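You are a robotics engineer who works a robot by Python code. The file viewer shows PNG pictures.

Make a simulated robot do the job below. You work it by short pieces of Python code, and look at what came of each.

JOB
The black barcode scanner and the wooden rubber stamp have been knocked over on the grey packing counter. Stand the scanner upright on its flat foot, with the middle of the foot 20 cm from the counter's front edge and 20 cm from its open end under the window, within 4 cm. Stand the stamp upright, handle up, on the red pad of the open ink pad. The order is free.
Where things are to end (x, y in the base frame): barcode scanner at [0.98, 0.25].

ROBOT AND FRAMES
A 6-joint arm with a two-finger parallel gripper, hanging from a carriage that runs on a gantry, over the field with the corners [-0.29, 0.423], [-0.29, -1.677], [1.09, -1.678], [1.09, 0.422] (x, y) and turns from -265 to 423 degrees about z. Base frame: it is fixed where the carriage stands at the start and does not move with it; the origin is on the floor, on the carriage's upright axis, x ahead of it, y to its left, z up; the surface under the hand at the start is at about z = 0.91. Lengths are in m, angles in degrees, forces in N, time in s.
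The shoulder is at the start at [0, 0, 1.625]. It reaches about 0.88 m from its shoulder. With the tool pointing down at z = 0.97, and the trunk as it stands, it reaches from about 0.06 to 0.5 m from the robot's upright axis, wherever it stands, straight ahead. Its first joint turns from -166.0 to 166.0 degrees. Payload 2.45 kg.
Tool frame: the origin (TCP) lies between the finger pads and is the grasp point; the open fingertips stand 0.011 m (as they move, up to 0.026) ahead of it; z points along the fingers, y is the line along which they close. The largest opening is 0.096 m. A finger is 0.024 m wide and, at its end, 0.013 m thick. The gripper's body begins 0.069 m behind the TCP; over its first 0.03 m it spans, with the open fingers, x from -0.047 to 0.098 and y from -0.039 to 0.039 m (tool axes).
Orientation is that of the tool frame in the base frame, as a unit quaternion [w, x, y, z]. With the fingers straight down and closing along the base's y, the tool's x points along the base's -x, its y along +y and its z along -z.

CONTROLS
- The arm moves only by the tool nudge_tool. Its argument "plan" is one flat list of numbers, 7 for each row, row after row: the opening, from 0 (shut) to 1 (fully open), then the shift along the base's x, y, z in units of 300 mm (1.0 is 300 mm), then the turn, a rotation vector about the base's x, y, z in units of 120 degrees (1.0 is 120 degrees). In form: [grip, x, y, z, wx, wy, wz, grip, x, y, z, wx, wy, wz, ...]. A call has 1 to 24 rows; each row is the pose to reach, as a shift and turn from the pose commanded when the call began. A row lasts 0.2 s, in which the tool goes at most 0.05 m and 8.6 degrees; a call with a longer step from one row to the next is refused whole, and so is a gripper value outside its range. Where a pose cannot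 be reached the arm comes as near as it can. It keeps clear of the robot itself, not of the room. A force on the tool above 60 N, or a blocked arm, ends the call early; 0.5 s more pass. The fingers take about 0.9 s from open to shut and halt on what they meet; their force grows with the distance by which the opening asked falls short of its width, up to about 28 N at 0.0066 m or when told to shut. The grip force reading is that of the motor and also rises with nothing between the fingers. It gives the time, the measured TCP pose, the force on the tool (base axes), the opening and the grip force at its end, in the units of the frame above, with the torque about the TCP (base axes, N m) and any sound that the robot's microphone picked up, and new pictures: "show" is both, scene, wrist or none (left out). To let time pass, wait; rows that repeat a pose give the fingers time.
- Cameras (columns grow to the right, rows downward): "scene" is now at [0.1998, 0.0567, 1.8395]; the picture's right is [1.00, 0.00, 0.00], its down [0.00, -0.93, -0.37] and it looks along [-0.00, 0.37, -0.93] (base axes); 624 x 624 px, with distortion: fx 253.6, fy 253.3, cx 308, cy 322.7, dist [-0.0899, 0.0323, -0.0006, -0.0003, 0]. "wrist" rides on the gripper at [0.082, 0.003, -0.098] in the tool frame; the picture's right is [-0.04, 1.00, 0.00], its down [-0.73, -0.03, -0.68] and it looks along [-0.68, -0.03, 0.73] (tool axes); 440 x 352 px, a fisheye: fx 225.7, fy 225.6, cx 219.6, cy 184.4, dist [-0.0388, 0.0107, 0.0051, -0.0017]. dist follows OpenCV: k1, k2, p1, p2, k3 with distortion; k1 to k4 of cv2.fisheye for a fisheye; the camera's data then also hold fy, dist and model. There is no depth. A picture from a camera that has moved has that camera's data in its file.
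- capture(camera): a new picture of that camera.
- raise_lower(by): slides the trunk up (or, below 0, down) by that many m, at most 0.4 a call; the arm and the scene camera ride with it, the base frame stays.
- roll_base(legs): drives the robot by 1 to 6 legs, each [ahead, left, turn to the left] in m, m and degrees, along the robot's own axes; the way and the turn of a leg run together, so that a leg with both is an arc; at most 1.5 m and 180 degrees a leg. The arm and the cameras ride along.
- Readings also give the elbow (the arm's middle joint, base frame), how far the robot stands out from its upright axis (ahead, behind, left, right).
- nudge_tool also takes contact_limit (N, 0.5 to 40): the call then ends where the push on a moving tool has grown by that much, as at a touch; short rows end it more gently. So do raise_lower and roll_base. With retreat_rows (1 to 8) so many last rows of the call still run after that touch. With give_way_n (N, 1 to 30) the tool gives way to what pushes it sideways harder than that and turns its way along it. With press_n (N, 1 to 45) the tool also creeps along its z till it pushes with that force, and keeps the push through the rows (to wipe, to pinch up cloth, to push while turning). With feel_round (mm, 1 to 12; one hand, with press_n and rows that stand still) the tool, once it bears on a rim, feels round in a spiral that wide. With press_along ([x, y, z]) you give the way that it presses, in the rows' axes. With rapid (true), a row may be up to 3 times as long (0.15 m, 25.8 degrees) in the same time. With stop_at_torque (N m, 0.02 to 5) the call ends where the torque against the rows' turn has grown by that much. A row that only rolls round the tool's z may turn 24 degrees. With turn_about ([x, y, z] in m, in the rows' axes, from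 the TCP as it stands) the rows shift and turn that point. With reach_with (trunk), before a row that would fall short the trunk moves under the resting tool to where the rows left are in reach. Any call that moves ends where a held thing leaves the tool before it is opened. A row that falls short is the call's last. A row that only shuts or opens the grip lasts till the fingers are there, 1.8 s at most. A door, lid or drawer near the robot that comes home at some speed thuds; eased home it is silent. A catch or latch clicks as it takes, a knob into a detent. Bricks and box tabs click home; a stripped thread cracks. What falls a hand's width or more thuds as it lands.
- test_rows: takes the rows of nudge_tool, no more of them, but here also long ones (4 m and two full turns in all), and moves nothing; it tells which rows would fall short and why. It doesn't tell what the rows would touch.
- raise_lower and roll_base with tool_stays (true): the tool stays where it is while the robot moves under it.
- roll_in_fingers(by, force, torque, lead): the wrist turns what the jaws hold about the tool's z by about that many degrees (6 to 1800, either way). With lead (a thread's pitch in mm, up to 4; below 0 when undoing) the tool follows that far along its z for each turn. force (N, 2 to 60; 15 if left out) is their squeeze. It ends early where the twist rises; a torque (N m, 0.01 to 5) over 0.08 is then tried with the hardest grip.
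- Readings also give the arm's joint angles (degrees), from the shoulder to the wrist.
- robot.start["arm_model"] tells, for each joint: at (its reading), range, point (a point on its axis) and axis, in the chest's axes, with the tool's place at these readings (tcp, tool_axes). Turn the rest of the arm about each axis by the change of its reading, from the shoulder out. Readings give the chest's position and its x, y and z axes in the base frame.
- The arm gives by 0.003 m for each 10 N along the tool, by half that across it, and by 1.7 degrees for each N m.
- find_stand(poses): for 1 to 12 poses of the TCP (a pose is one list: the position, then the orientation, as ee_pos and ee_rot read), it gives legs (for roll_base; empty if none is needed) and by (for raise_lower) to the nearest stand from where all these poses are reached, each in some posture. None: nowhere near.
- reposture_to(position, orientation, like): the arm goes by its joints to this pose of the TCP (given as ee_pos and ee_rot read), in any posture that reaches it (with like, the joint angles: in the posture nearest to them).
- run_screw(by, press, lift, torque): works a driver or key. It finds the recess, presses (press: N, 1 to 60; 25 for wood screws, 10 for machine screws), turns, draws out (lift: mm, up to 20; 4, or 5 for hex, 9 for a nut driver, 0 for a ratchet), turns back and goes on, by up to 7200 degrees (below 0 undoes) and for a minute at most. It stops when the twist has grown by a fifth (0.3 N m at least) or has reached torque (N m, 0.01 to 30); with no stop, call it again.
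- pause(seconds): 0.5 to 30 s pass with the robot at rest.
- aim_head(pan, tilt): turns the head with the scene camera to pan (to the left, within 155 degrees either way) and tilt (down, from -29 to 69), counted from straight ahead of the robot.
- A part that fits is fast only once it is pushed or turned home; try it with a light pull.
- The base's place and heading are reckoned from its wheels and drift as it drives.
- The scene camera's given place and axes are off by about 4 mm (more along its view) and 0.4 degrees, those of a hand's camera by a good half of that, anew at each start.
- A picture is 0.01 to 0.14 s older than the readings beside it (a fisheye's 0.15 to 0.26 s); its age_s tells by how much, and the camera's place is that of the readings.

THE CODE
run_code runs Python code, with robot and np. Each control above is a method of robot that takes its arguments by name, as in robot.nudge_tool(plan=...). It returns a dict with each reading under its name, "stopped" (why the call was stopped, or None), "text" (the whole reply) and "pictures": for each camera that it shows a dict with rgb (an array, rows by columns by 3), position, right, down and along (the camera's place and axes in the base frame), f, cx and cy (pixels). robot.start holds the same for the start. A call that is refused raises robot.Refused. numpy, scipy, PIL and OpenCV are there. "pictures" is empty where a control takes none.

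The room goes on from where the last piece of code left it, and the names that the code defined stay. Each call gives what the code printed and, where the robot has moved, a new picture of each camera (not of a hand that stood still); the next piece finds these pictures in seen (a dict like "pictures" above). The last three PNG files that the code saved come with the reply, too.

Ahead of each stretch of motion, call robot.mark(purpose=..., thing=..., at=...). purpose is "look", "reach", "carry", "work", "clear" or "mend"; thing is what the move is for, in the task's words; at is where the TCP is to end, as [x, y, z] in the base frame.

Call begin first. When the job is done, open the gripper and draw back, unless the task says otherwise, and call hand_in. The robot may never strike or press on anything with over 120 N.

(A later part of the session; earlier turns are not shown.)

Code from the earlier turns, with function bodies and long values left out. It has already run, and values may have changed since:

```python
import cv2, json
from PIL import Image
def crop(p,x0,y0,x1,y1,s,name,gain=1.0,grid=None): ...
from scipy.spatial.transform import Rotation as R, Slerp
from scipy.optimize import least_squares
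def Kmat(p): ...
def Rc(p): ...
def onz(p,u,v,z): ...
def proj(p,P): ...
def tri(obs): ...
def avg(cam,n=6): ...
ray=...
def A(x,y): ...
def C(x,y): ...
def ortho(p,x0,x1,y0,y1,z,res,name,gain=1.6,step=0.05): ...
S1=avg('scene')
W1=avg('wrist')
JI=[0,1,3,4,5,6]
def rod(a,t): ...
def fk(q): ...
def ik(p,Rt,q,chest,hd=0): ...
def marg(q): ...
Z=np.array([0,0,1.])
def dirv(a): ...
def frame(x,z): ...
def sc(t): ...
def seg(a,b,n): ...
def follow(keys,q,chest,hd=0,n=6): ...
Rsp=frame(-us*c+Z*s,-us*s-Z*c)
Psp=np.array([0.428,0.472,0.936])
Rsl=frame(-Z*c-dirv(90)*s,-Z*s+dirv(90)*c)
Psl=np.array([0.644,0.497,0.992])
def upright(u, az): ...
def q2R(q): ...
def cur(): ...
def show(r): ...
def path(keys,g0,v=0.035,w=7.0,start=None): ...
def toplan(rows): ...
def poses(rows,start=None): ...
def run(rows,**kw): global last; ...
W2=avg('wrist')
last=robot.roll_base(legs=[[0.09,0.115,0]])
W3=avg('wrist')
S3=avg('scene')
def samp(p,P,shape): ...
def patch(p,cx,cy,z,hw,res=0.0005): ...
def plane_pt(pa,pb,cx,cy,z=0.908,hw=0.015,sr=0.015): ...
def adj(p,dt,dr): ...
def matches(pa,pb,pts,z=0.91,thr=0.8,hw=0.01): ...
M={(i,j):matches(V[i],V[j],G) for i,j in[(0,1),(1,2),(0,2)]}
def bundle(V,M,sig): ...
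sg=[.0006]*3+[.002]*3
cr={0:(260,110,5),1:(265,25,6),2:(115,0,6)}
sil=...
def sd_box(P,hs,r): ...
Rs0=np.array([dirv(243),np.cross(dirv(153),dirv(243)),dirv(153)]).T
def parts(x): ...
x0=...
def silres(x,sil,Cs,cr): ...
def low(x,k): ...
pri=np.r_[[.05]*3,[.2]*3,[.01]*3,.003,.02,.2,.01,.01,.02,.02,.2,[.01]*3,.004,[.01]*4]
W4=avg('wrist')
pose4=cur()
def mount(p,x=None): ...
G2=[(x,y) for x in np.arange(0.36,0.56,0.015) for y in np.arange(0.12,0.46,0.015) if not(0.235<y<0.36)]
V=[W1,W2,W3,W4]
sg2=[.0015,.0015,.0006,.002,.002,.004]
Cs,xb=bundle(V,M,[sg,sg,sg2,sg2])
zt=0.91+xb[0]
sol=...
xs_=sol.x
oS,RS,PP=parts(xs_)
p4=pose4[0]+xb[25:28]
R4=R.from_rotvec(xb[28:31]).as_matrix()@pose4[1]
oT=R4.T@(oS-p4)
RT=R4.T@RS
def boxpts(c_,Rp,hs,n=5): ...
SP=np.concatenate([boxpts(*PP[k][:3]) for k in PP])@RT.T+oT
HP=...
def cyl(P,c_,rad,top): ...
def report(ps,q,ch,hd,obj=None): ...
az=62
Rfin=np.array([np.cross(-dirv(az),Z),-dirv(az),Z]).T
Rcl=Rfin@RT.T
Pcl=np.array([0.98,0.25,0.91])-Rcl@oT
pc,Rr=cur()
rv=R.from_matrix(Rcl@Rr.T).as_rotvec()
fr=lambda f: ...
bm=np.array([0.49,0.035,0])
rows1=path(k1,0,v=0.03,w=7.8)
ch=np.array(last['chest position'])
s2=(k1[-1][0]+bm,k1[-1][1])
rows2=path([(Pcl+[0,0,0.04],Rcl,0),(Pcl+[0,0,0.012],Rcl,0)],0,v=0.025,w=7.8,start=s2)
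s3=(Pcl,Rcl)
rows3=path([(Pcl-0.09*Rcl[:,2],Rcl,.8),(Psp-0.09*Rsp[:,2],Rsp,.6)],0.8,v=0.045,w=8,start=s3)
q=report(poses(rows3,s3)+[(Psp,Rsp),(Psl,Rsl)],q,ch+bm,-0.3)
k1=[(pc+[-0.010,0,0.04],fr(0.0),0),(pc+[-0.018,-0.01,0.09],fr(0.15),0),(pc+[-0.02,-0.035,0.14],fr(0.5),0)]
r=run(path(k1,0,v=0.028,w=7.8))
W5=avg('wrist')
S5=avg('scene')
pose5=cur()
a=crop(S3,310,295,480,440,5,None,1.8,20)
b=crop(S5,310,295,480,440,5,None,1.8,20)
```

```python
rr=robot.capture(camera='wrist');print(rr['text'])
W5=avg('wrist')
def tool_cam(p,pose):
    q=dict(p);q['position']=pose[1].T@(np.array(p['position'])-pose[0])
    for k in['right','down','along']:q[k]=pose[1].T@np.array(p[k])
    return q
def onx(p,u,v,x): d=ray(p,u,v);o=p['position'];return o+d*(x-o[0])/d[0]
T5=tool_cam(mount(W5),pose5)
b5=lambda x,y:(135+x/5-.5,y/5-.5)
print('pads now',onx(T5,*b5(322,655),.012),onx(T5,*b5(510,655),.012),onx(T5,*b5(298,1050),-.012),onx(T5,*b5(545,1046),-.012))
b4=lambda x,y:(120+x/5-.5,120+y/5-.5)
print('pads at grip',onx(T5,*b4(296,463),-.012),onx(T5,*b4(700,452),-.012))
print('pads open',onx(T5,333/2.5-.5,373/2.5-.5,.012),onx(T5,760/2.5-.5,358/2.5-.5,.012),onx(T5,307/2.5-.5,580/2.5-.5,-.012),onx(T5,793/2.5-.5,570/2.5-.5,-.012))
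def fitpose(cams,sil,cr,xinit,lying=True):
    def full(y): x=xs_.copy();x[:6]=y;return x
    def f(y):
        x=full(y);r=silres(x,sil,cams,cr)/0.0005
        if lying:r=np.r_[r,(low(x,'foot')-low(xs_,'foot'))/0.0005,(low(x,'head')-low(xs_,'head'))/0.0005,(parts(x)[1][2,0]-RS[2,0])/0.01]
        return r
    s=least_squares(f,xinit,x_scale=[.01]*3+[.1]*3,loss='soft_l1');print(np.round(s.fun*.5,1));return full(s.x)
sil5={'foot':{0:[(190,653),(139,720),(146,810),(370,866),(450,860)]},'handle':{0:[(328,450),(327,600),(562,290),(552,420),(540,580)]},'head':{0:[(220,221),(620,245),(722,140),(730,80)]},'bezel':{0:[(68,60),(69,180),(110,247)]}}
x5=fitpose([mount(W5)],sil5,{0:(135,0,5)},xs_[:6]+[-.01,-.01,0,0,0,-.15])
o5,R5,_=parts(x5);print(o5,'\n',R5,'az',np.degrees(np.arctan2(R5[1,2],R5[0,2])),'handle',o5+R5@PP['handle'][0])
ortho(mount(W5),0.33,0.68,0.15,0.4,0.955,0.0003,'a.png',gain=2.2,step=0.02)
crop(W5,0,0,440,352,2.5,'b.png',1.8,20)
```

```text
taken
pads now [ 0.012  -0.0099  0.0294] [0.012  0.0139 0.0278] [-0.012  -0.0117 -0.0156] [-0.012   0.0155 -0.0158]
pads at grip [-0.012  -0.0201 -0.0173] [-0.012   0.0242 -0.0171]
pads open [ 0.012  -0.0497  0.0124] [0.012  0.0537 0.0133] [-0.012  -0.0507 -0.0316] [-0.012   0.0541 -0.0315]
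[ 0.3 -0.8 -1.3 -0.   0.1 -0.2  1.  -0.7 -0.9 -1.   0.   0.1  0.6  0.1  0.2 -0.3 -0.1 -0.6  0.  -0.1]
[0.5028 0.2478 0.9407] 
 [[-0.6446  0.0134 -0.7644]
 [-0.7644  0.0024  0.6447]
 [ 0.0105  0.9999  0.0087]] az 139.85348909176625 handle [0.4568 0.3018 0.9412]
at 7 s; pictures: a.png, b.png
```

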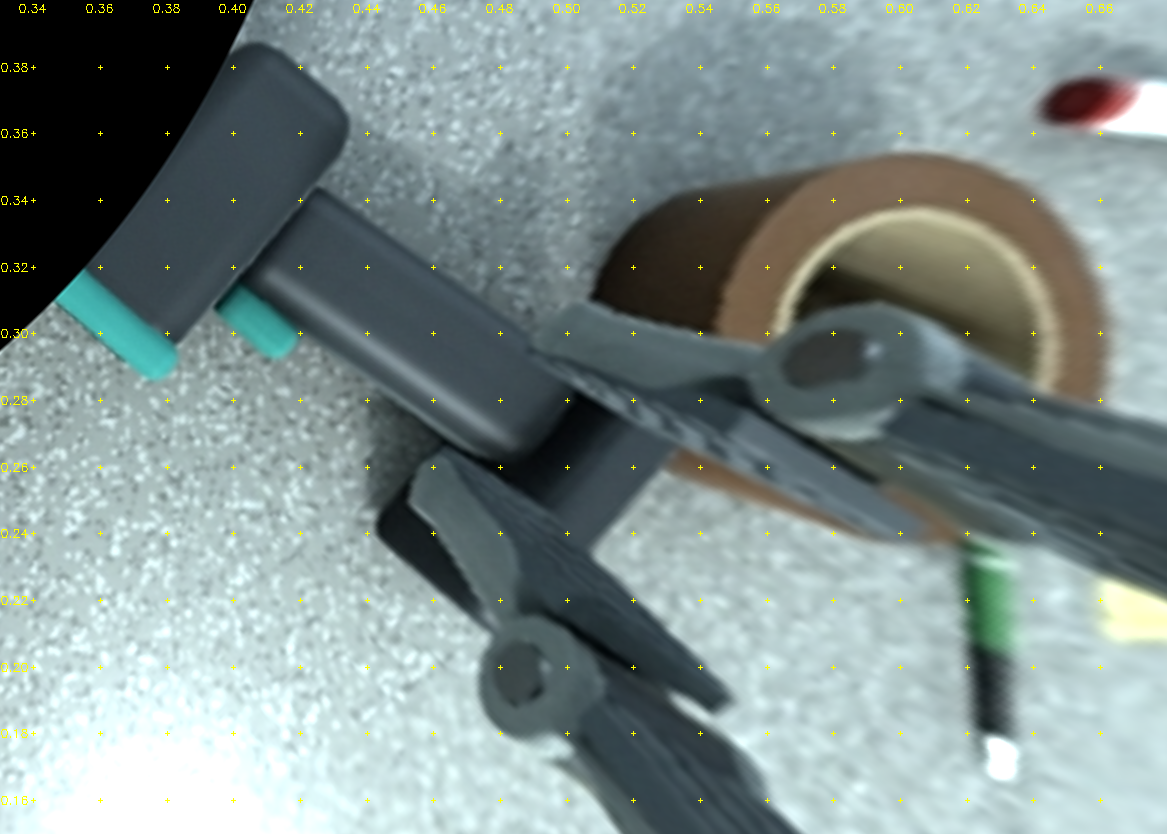

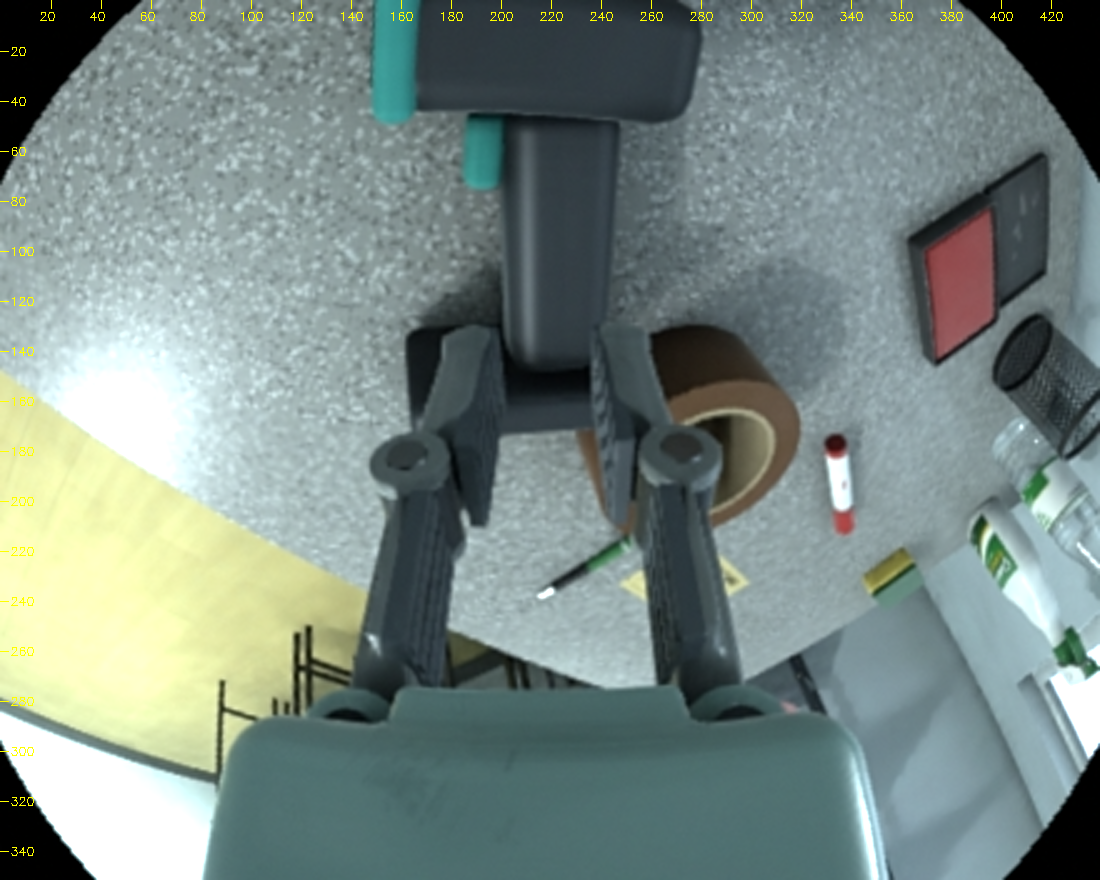

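```python
def grasp_from(x,along=0.006,depth=0.003,tilt=15):
    o,Rs,_=parts(x);h=(Rs@PP['handle'][1])[:,2].copy();h[2]=0;h/=np.linalg.norm(h)
    s,c=sc(tilt);Rg=frame(h*c-Z*s,-h*s-Z*c)
    return o+Rs@PP['handle'][0]+along*h-depth*Rg[:,2],Rg
Pcp,Rcp=grasp_from(x5);print(Pcp)
robot.mark(purpose='mend',thing='barcode scanner',at=[float(x) for x in Pcp])
rows=path([(Pcp-0.055*Rcp[:,2],Rcp,0.72)],0.14,v=0.016);rows[:,6]=np.minimum(0.72,0.14+0.2*np.arange(1,len(rows)+1));print(rows)
r=run(rows)
W6=avg('wrist');pose6=cur()
def outline(p,x,name,box=(0,0,440,352),s=2.5,gain=2.2):
    im=crop(p,*box,s,None,gain,20);o,Rs,pp=parts(x)
    dd=np.random.RandomState(0).randn(4000,3);dd/=np.linalg.norm(dd,axis=1)[:,None]
    for k,(c_,Rp,hs,rr) in pp.items():
        P=(c_+(np.sign(dd)*(hs-rr)+dd*rr)@Rp.T)@Rs.T+o
        v=P-p['position'];m=v.mean(0);m/=np.linalg.norm(m);e1=np.cross(m,[1,0,0]);e1/=np.linalg.norm(e1);e2=np.cross(m,e1)
        idx=cv2.convexHull((np.c_[v@e1,v@e2]/(v@m)[:,None]).astype(np.float32),returnPoints=False)[:,0]
        Q=P[idx];Q=np.concatenate([np.linspace(a,b,12) for a,b in zip(Q,np.roll(Q,-1,0))])
        uv=(proj(p,Q)-box[:2]+.5)*s;cv2.polylines(im,[uv.astype(np.int32)],True,(255,60,60),1)
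    Image.fromarray(im).save(name)
outline(mount(W6),x5,'a.png')
```

```text
[0.4513 0.3057 0.9441]
[[ -0.0004   0.0045  -0.0055  -2.0802  -0.3356  -0.4837   0.34  ]
 [ -0.0011   0.0134  -0.0164  -6.2405  -1.0068  -1.451    0.54  ]
 [ -0.0019   0.0223  -0.0273 -10.4008  -1.6781  -2.4183   0.72  ]
 [ -0.0026   0.0312  -0.0382 -14.5612  -2.3493  -3.3856   0.72  ]
 [ -0.003    0.0357  -0.0436 -16.6414  -2.6849  -3.8693   0.72  ]]
{'stopped': None, 'time': 8.6, 'ee_pos': [0.4391, 0.3156, 0.9982], 'ee_rot': [0.126, 0.298, 0.946, -0.038], 'contact_force': [0.4, -0.3, -1.2], 'ft_torque': [0.0, -0.02, -0.01], 'finger_gap': 0.0689, 'grasp_force': 0.0, 'joint angles': [-37.6, 7.3, 0.0, 76.8, -14.6, -79.7, 74.4], 'robot x, y, heading': [0.0907, 0.1176, -0.3], 'chest position': [0.0907, 0.1157, 1.6251]}
at 9 s; pictures: scene, wrist, a.png
```

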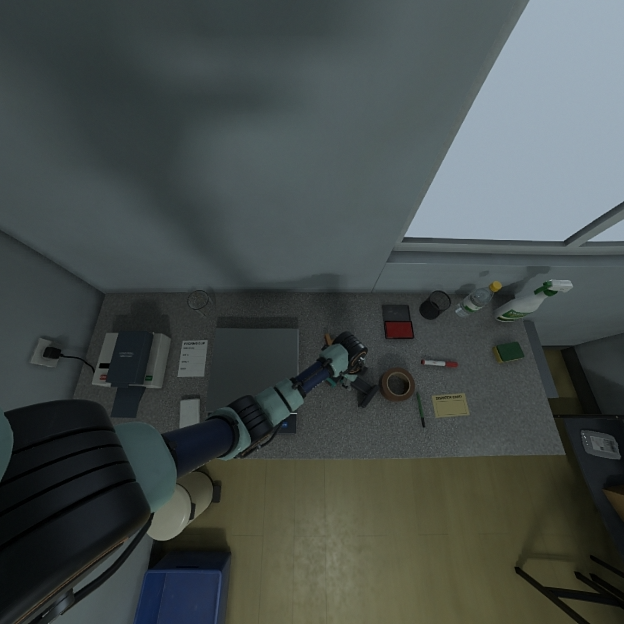

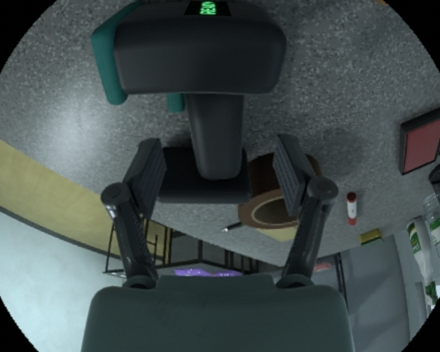

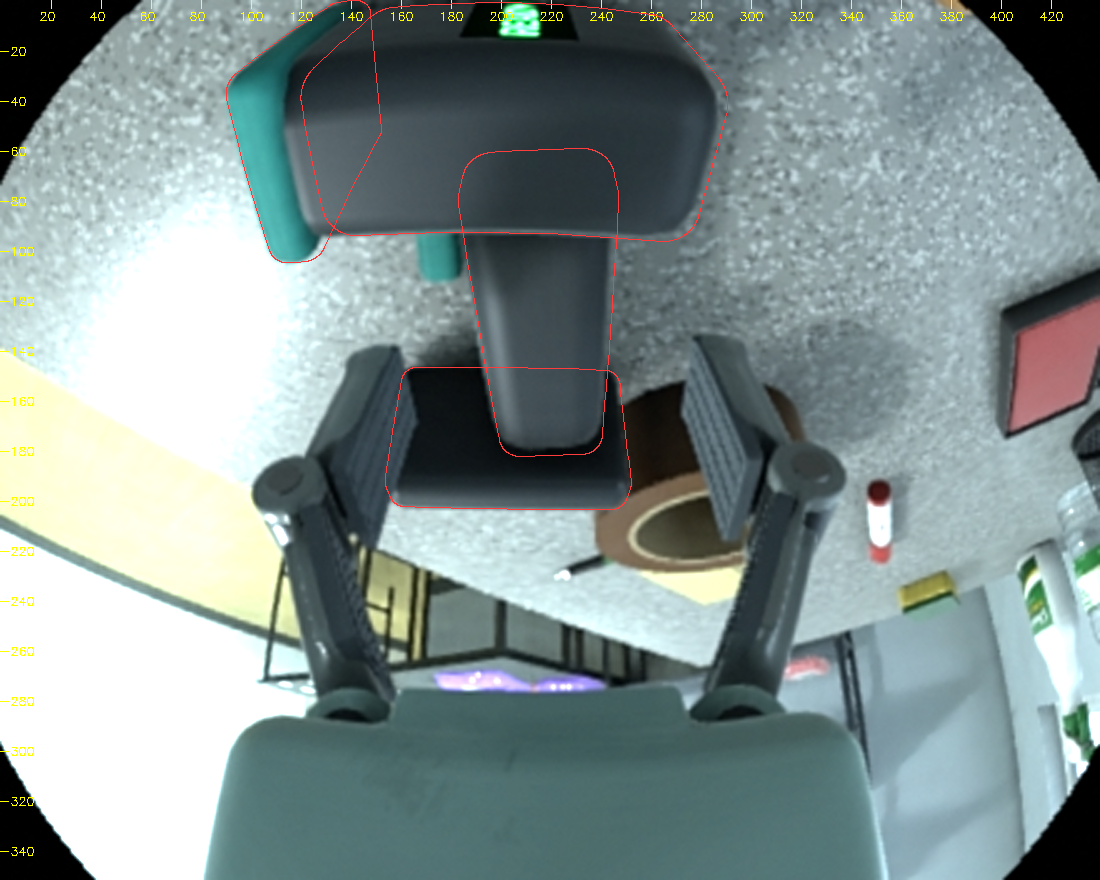

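```python
rows=path([(Pcp,Rcp,0.68)],0.72,v=0.02)
rows=np.r_[rows,[np.r_[rows[-1,:6],0.0]]]
r=run(rows)
W7=avg('wrist');pose7=cur()
assert r['stopped'] is None and 0.035<r['finger_gap']<0.044
robot.mark(purpose='carry',thing='barcode scanner',at=[float(x) for x in Pcl])
pc,Rr=cur()
r=run(path([(pc+[-0.002,-0.002,0.03],Rr,0)],0,v=0.015))
W8=avg('wrist');pose8=cur();print(teal(W7),teal(W8))
outline(mount(W7),x5,'a.png');crop(W8,0,0,440,352,2.5,'b.png',2.2,20)
```

```text
{'stopped': None, 'time': 10.8, 'ee_pos': [0.4524, 0.3047, 0.9423], 'ee_rot': [0.12, 0.301, 0.945, -0.041], 'contact_force': [-0.3, -0.2, 0.8], 'ft_torque': [0.0, -0.03, -0.02], 'finger_gap': 0.0398, 'grasp_force': 27.8, 'joint angles': [-35.2, 11.9, 0.0, 60.1, -15.0, -67.9, 75.6], 'robot x, y, heading': [0.0907, 0.1177, -0.3], 'chest position': [0.0907, 0.1158, 1.6251]}
{'stopped': None, 'time': 12.0, 'ee_pos': [0.4511, 0.3014, 0.9719], 'ee_rot': [0.121, 0.301, 0.945, -0.041], 'contact_force': [0.2, -0.6, -2.3], 'ft_torque': [-0.02, -0.02, 0.01], 'finger_gap': 0.0398, 'grasp_force': 27.4, 'joint angles': [-35.1, 9.1, 0.0, 69.8, -14.4, -74.6, 73.6], 'robot x, y, heading': [0.0907, 0.1176, -0.3], 'chest position': [0.0907, 0.1157, 1.6251]}
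Traceback (most recent call last):
  File "code14", line 9, in <module>
    W8=avg('wrist');pose8=cur();print(teal(W7),teal(W8))
                                      ^^^^
NameError: name 'teal' is not defined
at 12 s; pictures: scene, wrist
```

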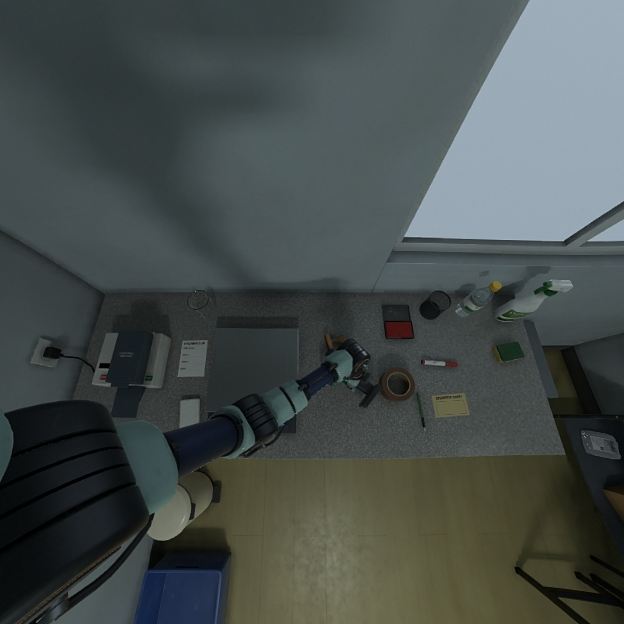

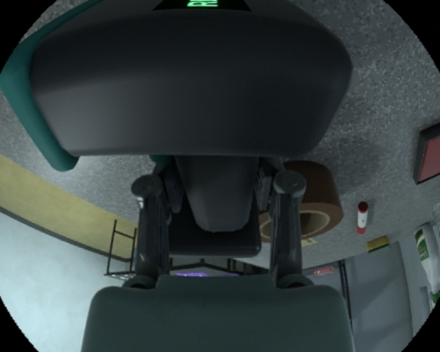

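```python
def teal(p):
    a=p['rgb'].astype(float);m=(a[...,1]>1.8*a[...,0])&(a[...,1]>20);m[:100]=0;m[200:]=0;m[:,110:]=0;v,u=np.nonzero(m);return np.array([u.mean(),v.mean(),v.max()])
def edge_rows(p):
    g=p['rgb'].astype(float).mean(2);o=[]
    for u0,u1,v0,v1 in[(95,125,140,170),(295,305,140,162),(185,205,245,268)]:
        d=np.diff(g[v0:v1,u0:u1].mean(1));i=d.argmax();w=np.clip(d[max(i-2,0):i+3],0,None);o.append(v0+max(i-2,0)+(w*np.arange(len(w))).sum()/w.sum())
    return np.round(o,2)
print(teal(W7),teal(W8),edge_rows(W7),edge_rows(W8))
outline(mount(W7),x5,'a.png');crop(W8,0,0,440,352,2.5,'b.png',2.2,20)
```

```text
[ 41.8507 133.2547 169.    ] [ 41.7933 133.0812 169.    ] [154.04 154.69 256.37] [154.21 152.49 265.83]
at 12 s; pictures: a.png, b.png
```

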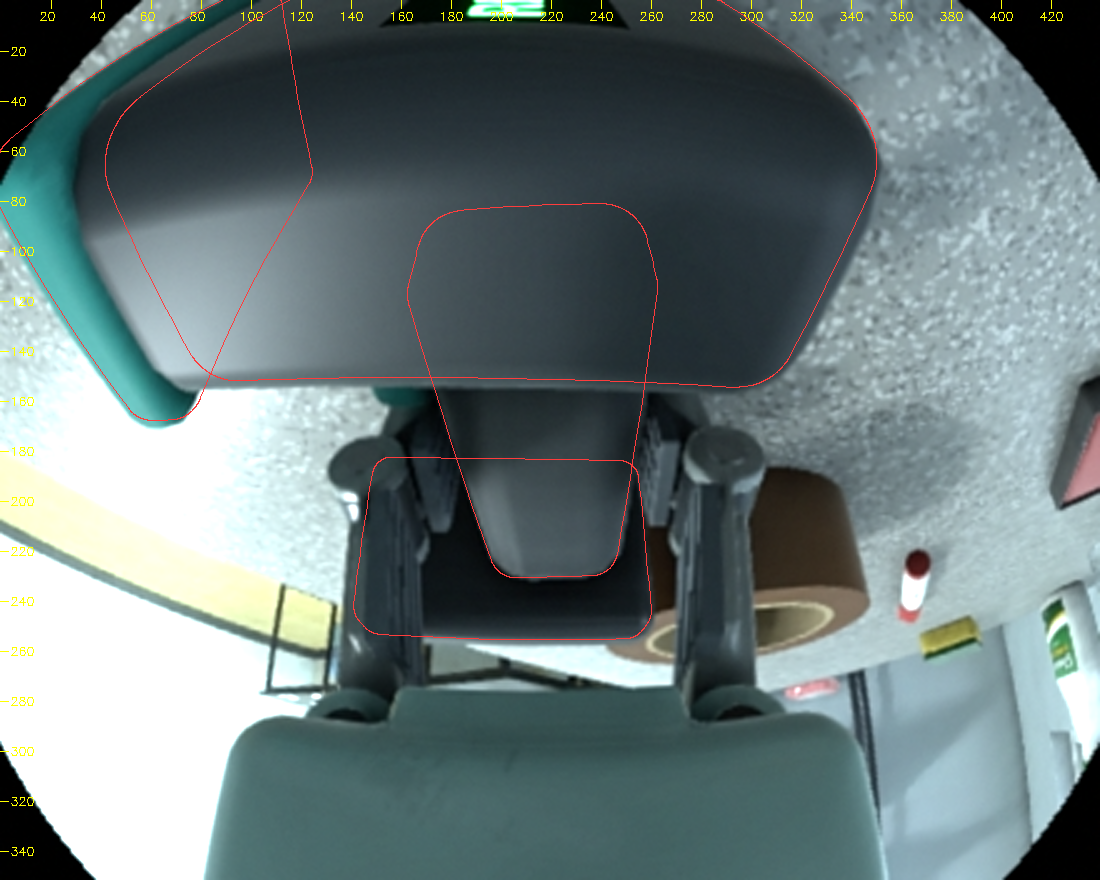

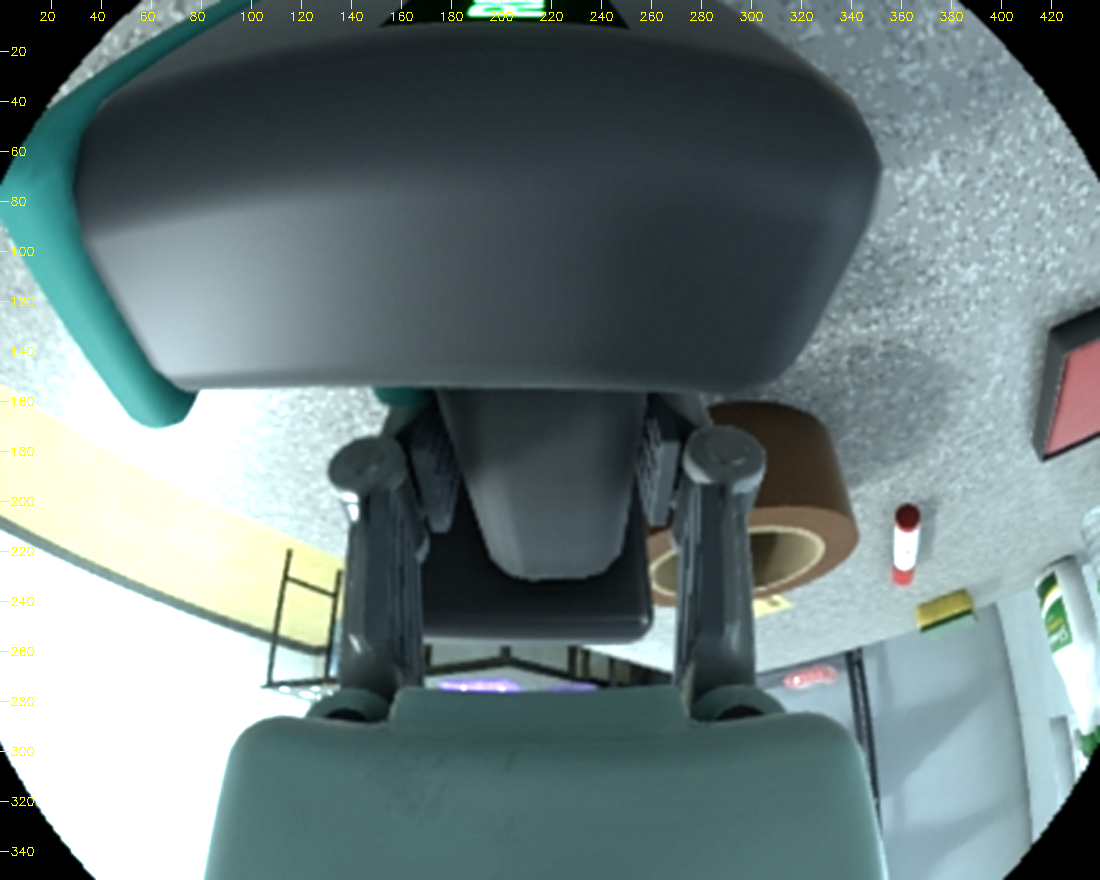

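```python
sil7={'foot':{0:[(450,638),(520,641),(590,642),(652,595)]},'handle':{0:[(444,415),(462,490),(644,410),(636,490)]},'head':{0:[(250,388),(330,387),(720,392),(812,328),(858,228),(850,95)]},'bezel':{0:[(155,427),(75,340),(30,265)]}}
x7=fitpose([mount(W7)],sil7,{0:(0,0,2.5)},x5[:6])
o7,R7,_=parts(x7);print('before',oT,'\n',RT)
oT=pose7[1].T@(o7-pose7[0]);RT=pose7[1].T@R7;print('now',oT,'\n',RT,'\n',pose7[1].T@R5)
SP=np.concatenate([boxpts(*PP[k][:3]) for k in PP])@RT.T+oT
Rcl=Rfin@RT.T;Pcl=np.array([0.98,0.25,0.91])-Rcl@oT
pc,Rr=cur();rv=R.from_matrix(Rcl@Rr.T).as_rotvec()
k1=[(pc+[-0.004,-0.012,0.05],fr(0.13),0),(pc+[-0.008,-0.05,0.115],fr(0.55),0)]
rows=path(k1,0,v=0.02,w=7.0)
report(poses(rows),np.array(last['joint angles'],float),np.array(last['chest position']),0,SP)
assert min((SP@Rm.T+p)[:,2].min() for p,Rm in poses(rows))>0.935 and min(cyl(SP@Rm.T+p,(0.6,0.291),0.057,0.962) for p,Rm in poses(rows))>0.005
r=run(rows)
W9=avg('wrist');S9=avg('scene');pose9=cur()
assert r['stopped'] is None and r['finger_gap']>0.035
print(teal(W8),teal(W9))
if abs(teal(W8)[2]-teal(W9)[2])<5:
    last=robot.roll_base(legs=[[0.49,0.03,0]]);show(last)
    W10=avg('wrist');S10=avg('scene');pose10=cur();print(teal(W10))
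    ortho(S10,0.1,1.3,0.0,0.7,0.91,0.001,'b.png')
```

```text
[-0.7 -0.2  0.3 -0.1 -0.1  1.5 -0.   1.2  0.2  0.3  0.1  0.1 -0.2  0.4  0.1  0.1 -0.2 -0.2  0.6 -0. ]
before [-0.0667 -0.0176  0.0246] 
 [[ 0.0883 -0.264   0.9605]
 [-0.9953  0.0153  0.0957]
 [-0.0399 -0.9644 -0.2614]]
now [-0.0718 -0.0164  0.0198] 
 [[ 0.0755 -0.2618  0.9622]
 [-0.9968  0.0067  0.0801]
 [-0.0274 -0.9651 -0.2604]] 
 [[ 0.0791 -0.2608  0.9622]
 [-0.9965  0.0045  0.0832]
 [-0.026  -0.9654 -0.2595]]
[0.45  0.3   0.981] [-34.   8.  73. -13. -76.  73.] e0.0000 hand z 0.115 tape 0.108  obj z 0.037 tape 0.014
[0.449 0.296 0.999] [-31.   6.  80.  -9. -79.  72.] e0.0000 hand z 0.137 tape 0.124  obj z 0.049 tape 0.018
[0.447 0.291 1.018] [-28.   4.  86.  -4. -81.  72.] e0.0000 hand z 0.160 tape 0.141  obj z 0.059 tape 0.028
[0.446 0.286 1.032] [-25.   2.  90.   1. -83.  72.] e0.0000 hand z 0.179 tape 0.153  obj z 0.066 tape 0.039
[0.446 0.28  1.045] [-21.   1.  94.   7. -84.  72.] e0.0000 hand z 0.190 tape 0.165  obj z 0.071 tape 0.049
[0.445 0.275 1.057] [-17.  -0.  97.  12. -84.  73.] e0.0000 hand z 0.195 tape 0.175  obj z 0.076 tape 0.059
[0.444 0.27  1.067] [-13.  -2.  99.  18. -85.  73.] e0.0000 hand z 0.197 tape 0.183  obj z 0.080 tape 0.067
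[0.444 0.264 1.075] [-10.  -3. 100.  23. -85.  74.] e0.0000 hand z 0.198 tape 0.189  obj z 0.083 tape 0.073
[0.443 0.259 1.081] [ -6.  -4. 101.  29. -84.  74.] e0.0000 hand z 0.197 tape 0.194  obj z 0.085 tape 0.078
[0.443 0.254 1.086] [ -2.  -5. 100.  34. -83.  74.] e0.0000 hand z 0.193 tape 0.196  obj z 0.086 tape 0.082
[0.443 0.251 1.087] [ -1.  -5. 100.  37. -83.  74.] e0.0000 hand z 0.191 tape 0.197  obj z 0.086 tape 0.083
{'stopped': None, 'time': 14.7, 'ee_pos': [0.4436, 0.2529, 1.0899], 'ee_rot': [-0.111, 0.569, 0.752, 0.313], 'contact_force': [0.2, 1.5, -1.9], 'ft_torque': [-0.07, -0.02, 0.0], 'finger_gap': 0.0398, 'grasp_force': 27.9, 'joint angles': [-1.1, -5.2, 0.0, 100.6, 36.8, -82.8, 74.6], 'robot x, y, heading': [0.0907, 0.1177, -0.3], 'chest position': [0.0907, 0.1157, 1.6251]}
[ 41.7933 133.0812 169.    ] [ 42.6414 133.8719 170.    ]
{'stopped': None, 'time': 17.6, 'ee_pos': [0.9317, 0.2784, 1.0885], 'ee_rot': [-0.11, 0.571, 0.751, 0.312], 'contact_force': [-0.1, -0.7, -2.0], 'ft_torque': [-0.02, 0.02, 0.02], 'finger_gap': 0.0398, 'grasp_force': 28.2, 'joint angles': [-1.0, -5.3, 0.0, 100.5, 36.7, -82.8, 74.5], 'robot x, y, heading': [0.5773, 0.1441, -0.4], 'chest position': [0.5798, 0.1427, 1.6255]}
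[ 40.0885 137.4743 199.    ]
at 18 s; pictures: scene, wrist, b.png
```

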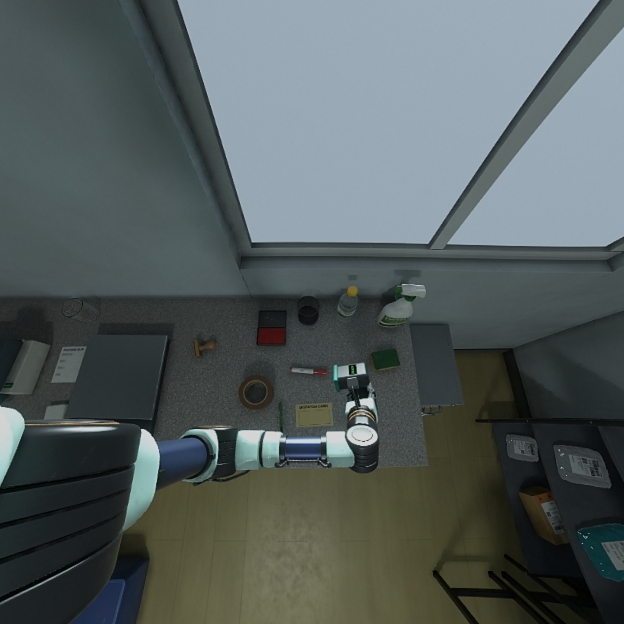

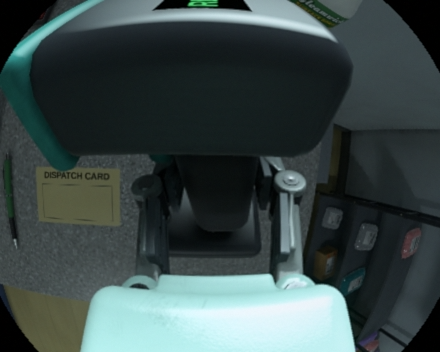

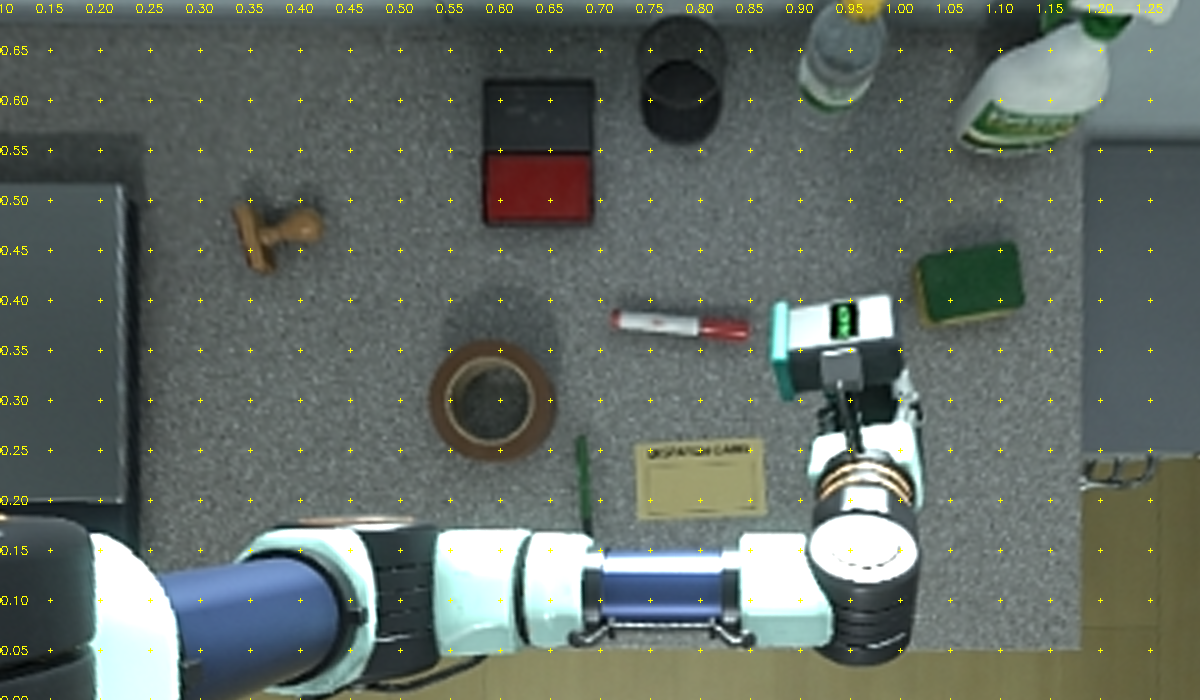

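```python
print('corner',onz(S10,427,465.5,.91))
RTm=R.from_matrix([RT,R4.T@RS]).mean().as_matrix()
Rcl=Rfin@RTm.T;Pcl=np.array([0.98,0.25,0.91])-Rcl@oT;print(Pcl)
robot.mark(purpose='carry',thing='barcode scanner',at=[float(x) for x in Pcl])
rows=path([(Pcl+[0,0,0.035],Rcl,0),(Pcl+[0,0,0.010],Rcl,0)],0,v=0.022,w=7.0)
print(robot.test_rows(plan=toplan(rows))['text'])
print([round((SP@Rm.T+p)[:,2].min()-.91,3) for p,Rm in poses(rows)])
r=run(rows)
W11=avg('wrist');S11=avg('scene');pose11=cur()
print('sole',pose11[0]+pose11[1]@oT,'up',pose11[1]@RTm[:,2])
xh=xs_.copy();xh[:3]=pose11[0]+pose11[1]@oT;xh[3:6]=R.from_matrix(pose11[1]@RT@Rs0.T).as_rotvec()
outline(mount(W11),xh,'a.png');outline(S11,xh,'b.png',(310,350,440,480),7,1.5)
```

```text
corner [1.1766 0.0501 0.91  ]
[0.9885 0.245  0.9856]
every row is in reach
[np.float64(0.087), np.float64(0.085), np.float64(0.083), np.float64(0.08), np.float64(0.077), np.float64(0.074), np.float64(0.068), np.float64(0.057), np.float64(0.04), np.float64(0.02), np.float64(0.01)]
{'stopped': None, 'time': 20.4, 'ee_pos': [0.9878, 0.2452, 0.9947], 'ee_rot': [-0.278, 0.669, 0.429, 0.54], 'contact_force': [0.5, 0.2, -2.4], 'ft_torque': [-0.01, -0.06, 0.0], 'finger_gap': 0.0398, 'grasp_force': 27.7, 'joint angles': [14.9, 13.1, 0.0, 33.6, 88.6, -68.9, 43.6], 'robot x, y, heading': [0.5776, 0.1441, -0.4], 'chest position': [0.5801, 0.1428, 1.6255]}
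sole [0.9795 0.2499 0.919 ] up [-0.0022  0.0032  1.    ]
at 20 s; pictures: scene, wrist, a.png, b.png
```

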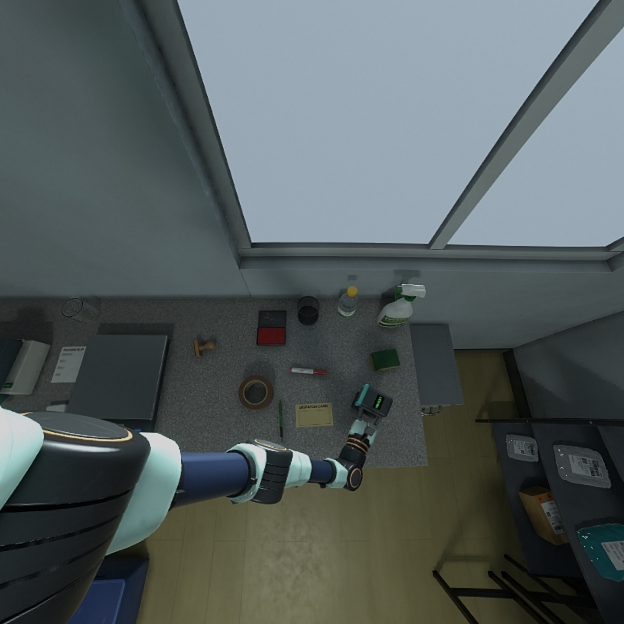

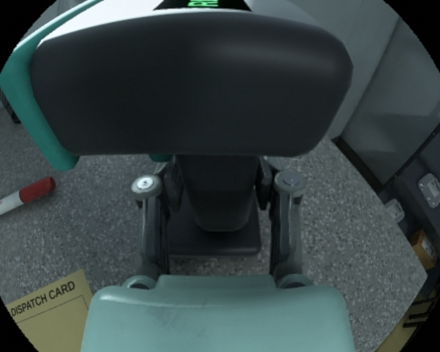

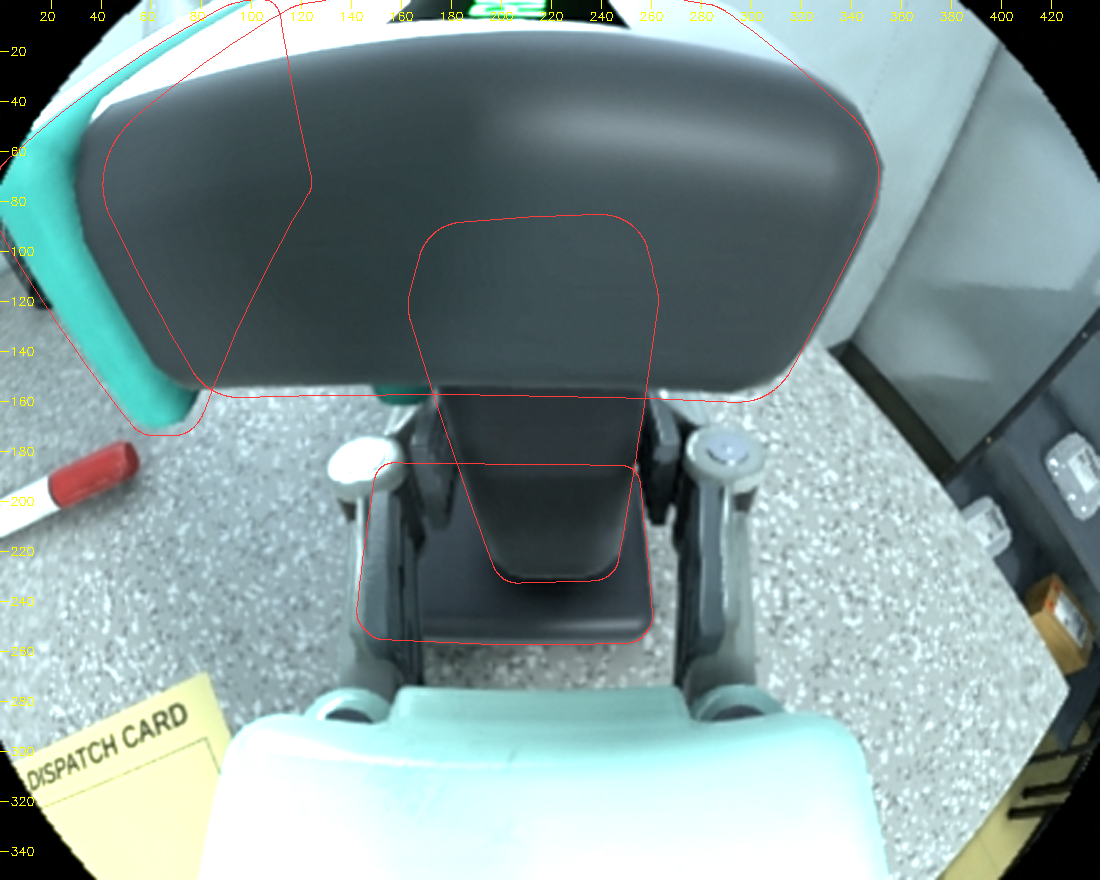

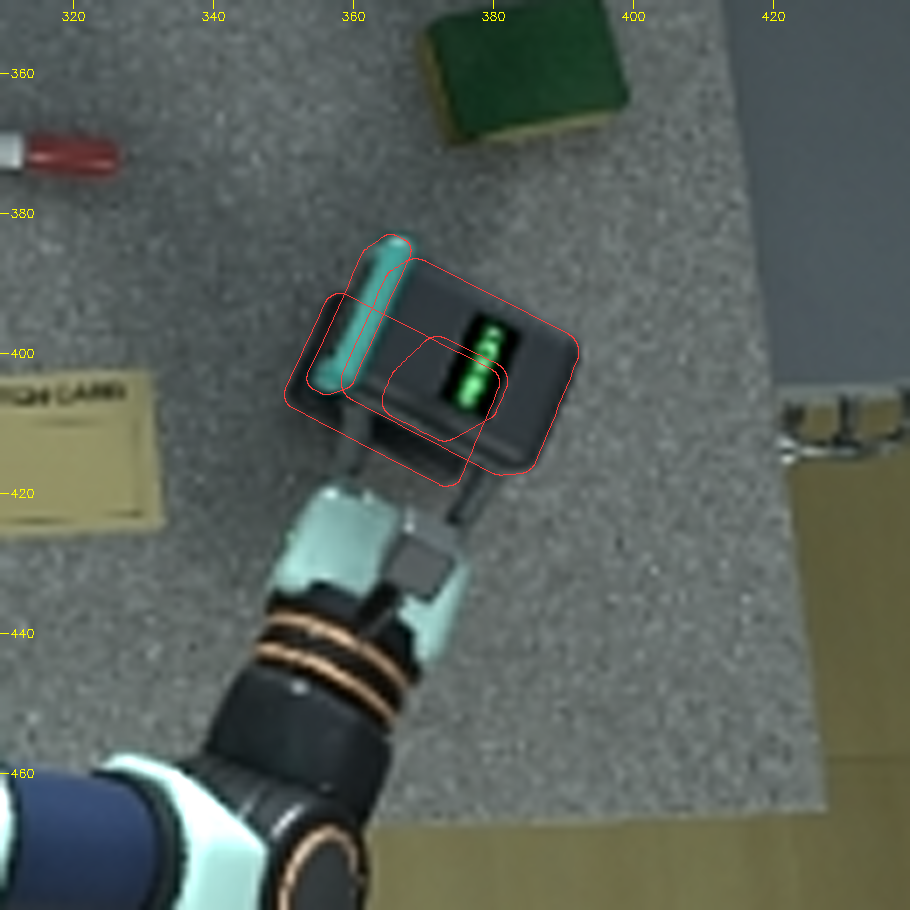

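```python
rows=np.array([[0,0,-d,0,0,0,0] for d in [0.003,0.006,0.008,0.0095,0.011,0.0125,0.014,0.0155,0.017]])
r=run(rows,contact_limit=3)
W12=avg('wrist');pose12=cur();print('sole',pose12[0]+pose12[1]@oT,'up',pose12[1]@RTm[:,2])
S12=avg('scene',10)
a=crop(S1,340,296,374,330,14,None,1.9,5);b=crop(S5,318,324,352,358,14,None,2.2,5);c_=crop(S12,187,331,221,365,14,None,2.2,5)
Image.fromarray(np.hstack([a,b,c_])).save('a.png')
```

```text
{'stopped': "stopped in row 5: the force on the tool changed by as much as was asked; the commanded pose now lies on the row's line, as far along as the tool got", 'time': 21.9, 'ee_pos': [0.9879, 0.2443, 0.9887], 'ee_rot': [-0.277, 0.668, 0.428, 0.541], 'contact_force': [-0.2, -0.8, 0.2], 'ft_torque': [0.01, -0.09, 0.02], 'finger_gap': 0.0398, 'grasp_force': 28.2, 'joint angles': [15.0, 16.8, 0.0, 25.1, 90.5, -69.0, 38.2], 'robot x, y, heading': [0.5776, 0.1441, -0.4], 'chest position': [0.5802, 0.1428, 1.6254]}
sole [0.9798 0.2491 0.913 ] up [-0.0049  0.0021  1.    ]
at 22 s; pictures: scene, wrist, a.png
```

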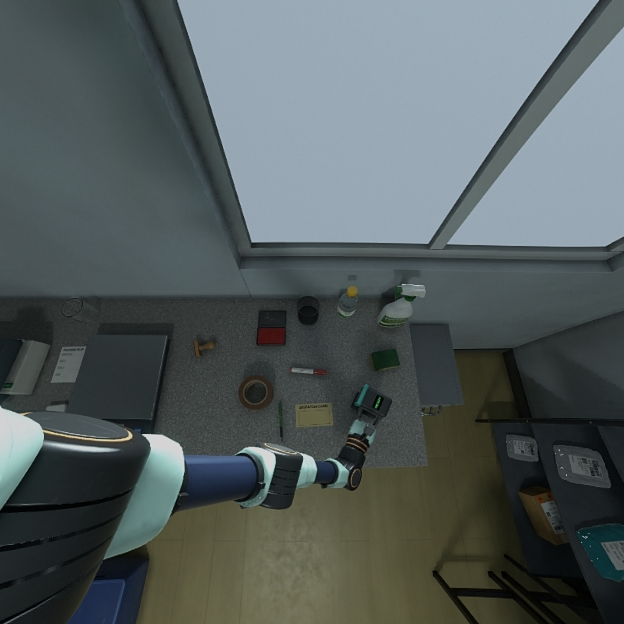

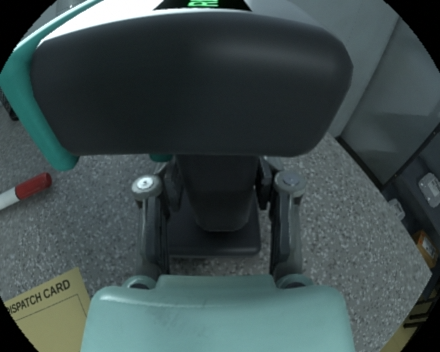

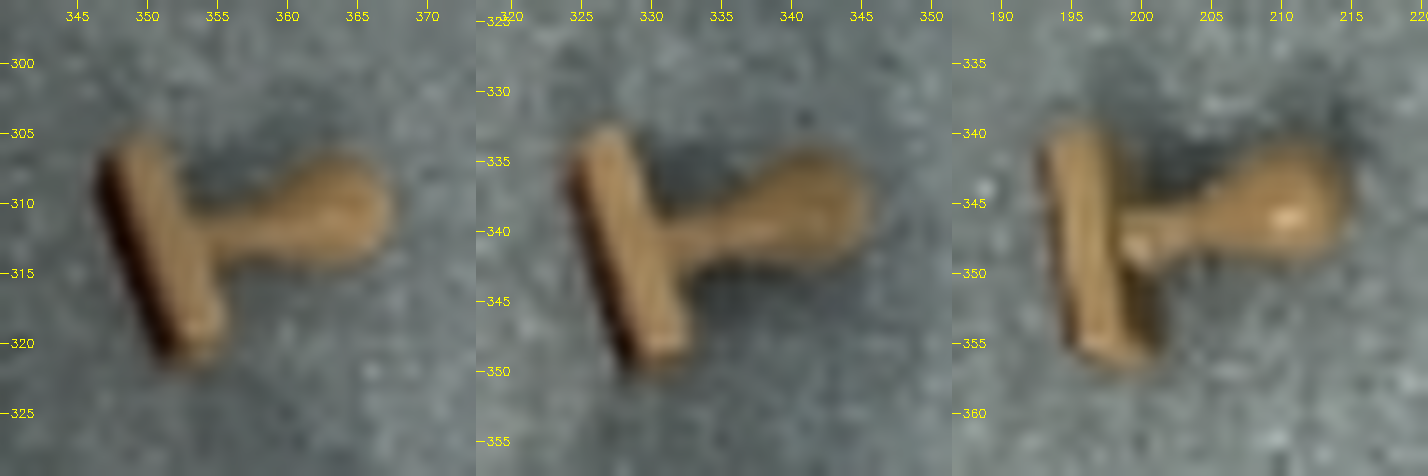

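```python
kn=tri([(S1,363.3,310.6),(S5,341.4,338.4),(S12,210.4,345.0)]);print(kn)
print('block top ends',tri([(S1,349.0,305.5),(S5,326.2,332.8),(S12,194.8,339.8)]),tri([(S1,353.5,319.5),(S5,330.3,348),(S12,196.6,354.5)]))
print('knob on plane',onz(S12,210.4,345.0,0.926),onz(S1,363.3,310.6,0.926))
K=onz(S12,210.4,345.0,0.926)
th=48;s,c=sc(th);us=dirv(13.5)
Rsp=frame(-us*c+Z*s,-us*s-Z*c);Psp=K-0.015*Rsp[:,2]
pc,Rr=cur();rv=R.from_matrix(Rsp@Rr.T).as_rotvec();print(np.degrees(rv))
SW=SP@Rr.T+pc
preS=Psp-0.05*Rsp[:,2]+[0,0,0.03]
back=pc-0.075*Rr[:,2]
keys=[(back,Rr,0.85),(np.array([0.86,0.22,1.05]),fr(0.15),0.8),(np.array([0.68,0.39,1.05]),fr(0.55),0.7),(preS,Rsp,0.62)]
rowsB=path(keys,0.85,v=0.046,w=8.2);print(len(rowsB))
ch=np.array(last['chest position'])
report(poses(rowsB),np.array(last['joint angles'],float),ch,0)
FP=np.r_[HP,boxpts(np.array([0,0,-0.025]),np.eye(3),np.array([0.02,0.065,0.045]))]
from scipy.spatial.distance import cdist
print('scanner',[round(float(cdist(FP@Rm.T+p,SW).min()),3) for p,Rm in poses(rowsB)])
print('cup',[round(float(cyl(FP@Rm.T+p,(0.782,0.6),0.045,1.02)),3) for p,Rm in poses(rowsB)])
print(robot.test_rows(plan=toplan(rowsB))['text'])
```

```text
(array([0.4157, 0.4653, 0.936 ]), [array([-0. , -0.2]), array([-0. , -0.1]), array([0. , 0.3])])
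block top ends (array([0.3583, 0.4821, 0.9484]), [array([-0.1, -0.4]), array([-0. ,  0.2]), array([0.1, 0.2])]) (array([0.3724, 0.4252, 0.9447]), [array([-0.2, -0.5]), array([ 0.1, -0. ]), array([0.1, 0.6])])
knob on plane [0.4113 0.4695 0.926 ] [0.4182 0.469  0.926 ]
[-30.6632 -15.1469 128.0006]
20
[0.982 0.224 0.992] [ 20.  14.  30.  87. -72.  41.] e0.0001 hand z 0.051 tape 0.262 
[0.962 0.186 1.003] [ 27.  10.  40.  80. -78.  46.] e0.0000 hand z 0.062 tape 0.264 
[0.925 0.188 1.023] [ 30.   2.  57.  75. -85.  53.] e0.0001 hand z 0.082 tape 0.243 
[0.893 0.202 1.041] [ 30.  -3.  67.  70. -92.  55.] e0.0000 hand z 0.100 tape 0.223 
[0.863 0.218 1.05 ] [ 29.  -5.  73.  67. -97.  54.] e0.0000 hand z 0.111 tape 0.206 
[0.833 0.239 1.05 ] [  26.   -8.   77.   64. -100.   52.] e0.0000 hand z 0.112 tape 0.184 
[0.805 0.264 1.05 ] [  20.  -10.   80.   62. -101.   51.] e0.0000 hand z 0.114 tape 0.162 
[0.779 0.292 1.05 ] [  13.  -12.   83.   60. -101.   51.] e0.0000 hand z 0.117 tape 0.141 
[0.754 0.321 1.05 ] [  3. -14.  86.  59. -99.  52.] e0.0000 hand z 0.119 tape 0.122 
[0.729 0.349 1.05 ] [ -7. -14.  88.  59. -97.  54.] e0.0000 hand z 0.122 tape 0.107 
[0.704 0.373 1.05 ] [-16. -14.  89.  58. -95.  57.] e0.0000 hand z 0.125 tape 0.097 
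[0.677 0.392 1.05 ] [-25. -14.  90.  56. -94.  59.] e0.0000 hand z 0.129 tape 0.091 
[0.649 0.408 1.048] [-34. -13.  90.  55. -93.  61.] e0.0000 hand z 0.130 tape 0.087 
[0.62  0.423 1.045] [-43. -11.  89.  53. -92.  63.] e0.0000 hand z 0.130 tape 0.085 
[0.592 0.437 1.039] [-52.  -9.  87.  51. -92.  64.] e0.0000 hand z 0.128 tape 0.083 
[0.563 0.45  1.032] [-60.  -5.  83.  50. -92.  65.] e0.0000 hand z 0.124 tape 0.084 
[0.533 0.461 1.024] [-67.  -2.  78.  48. -91.  65.] e0.0000 hand z 0.118 tape 0.090 
[0.504 0.471 1.014] [-74.   3.  72.  47. -91.  65.] e0.0000 hand z 0.112 tape 0.101 
[0.473 0.478 1.005] [-81.   8.  64.  45. -91.  64.] e0.0000 hand z 0.105 tape 0.116 
[0.458 0.481 0.999] [-84.  11.  59.  45. -90.  63.] e0.0000 hand z 0.101 tape 0.126 
scanner [0.006, 0.021, 0.022, 0.016, 0.007, 0.014, 0.042, 0.059, 0.074, 0.07, 0.07, 0.081, 0.101, 0.124, 0.146, 0.174, 0.208, 0.247, 0.291, 0.315]
cup [0.313, 0.339, 0.329, 0.314, 0.303, 0.29, 0.269, 0.233, 0.194, 0.161, 0.136, 0.122, 0.121, 0.128, 0.134, 0.126, 0.121, 0.12, 0.127, 0.134]
every row is in reach
at 22 s; pictures: scene, wrist
```

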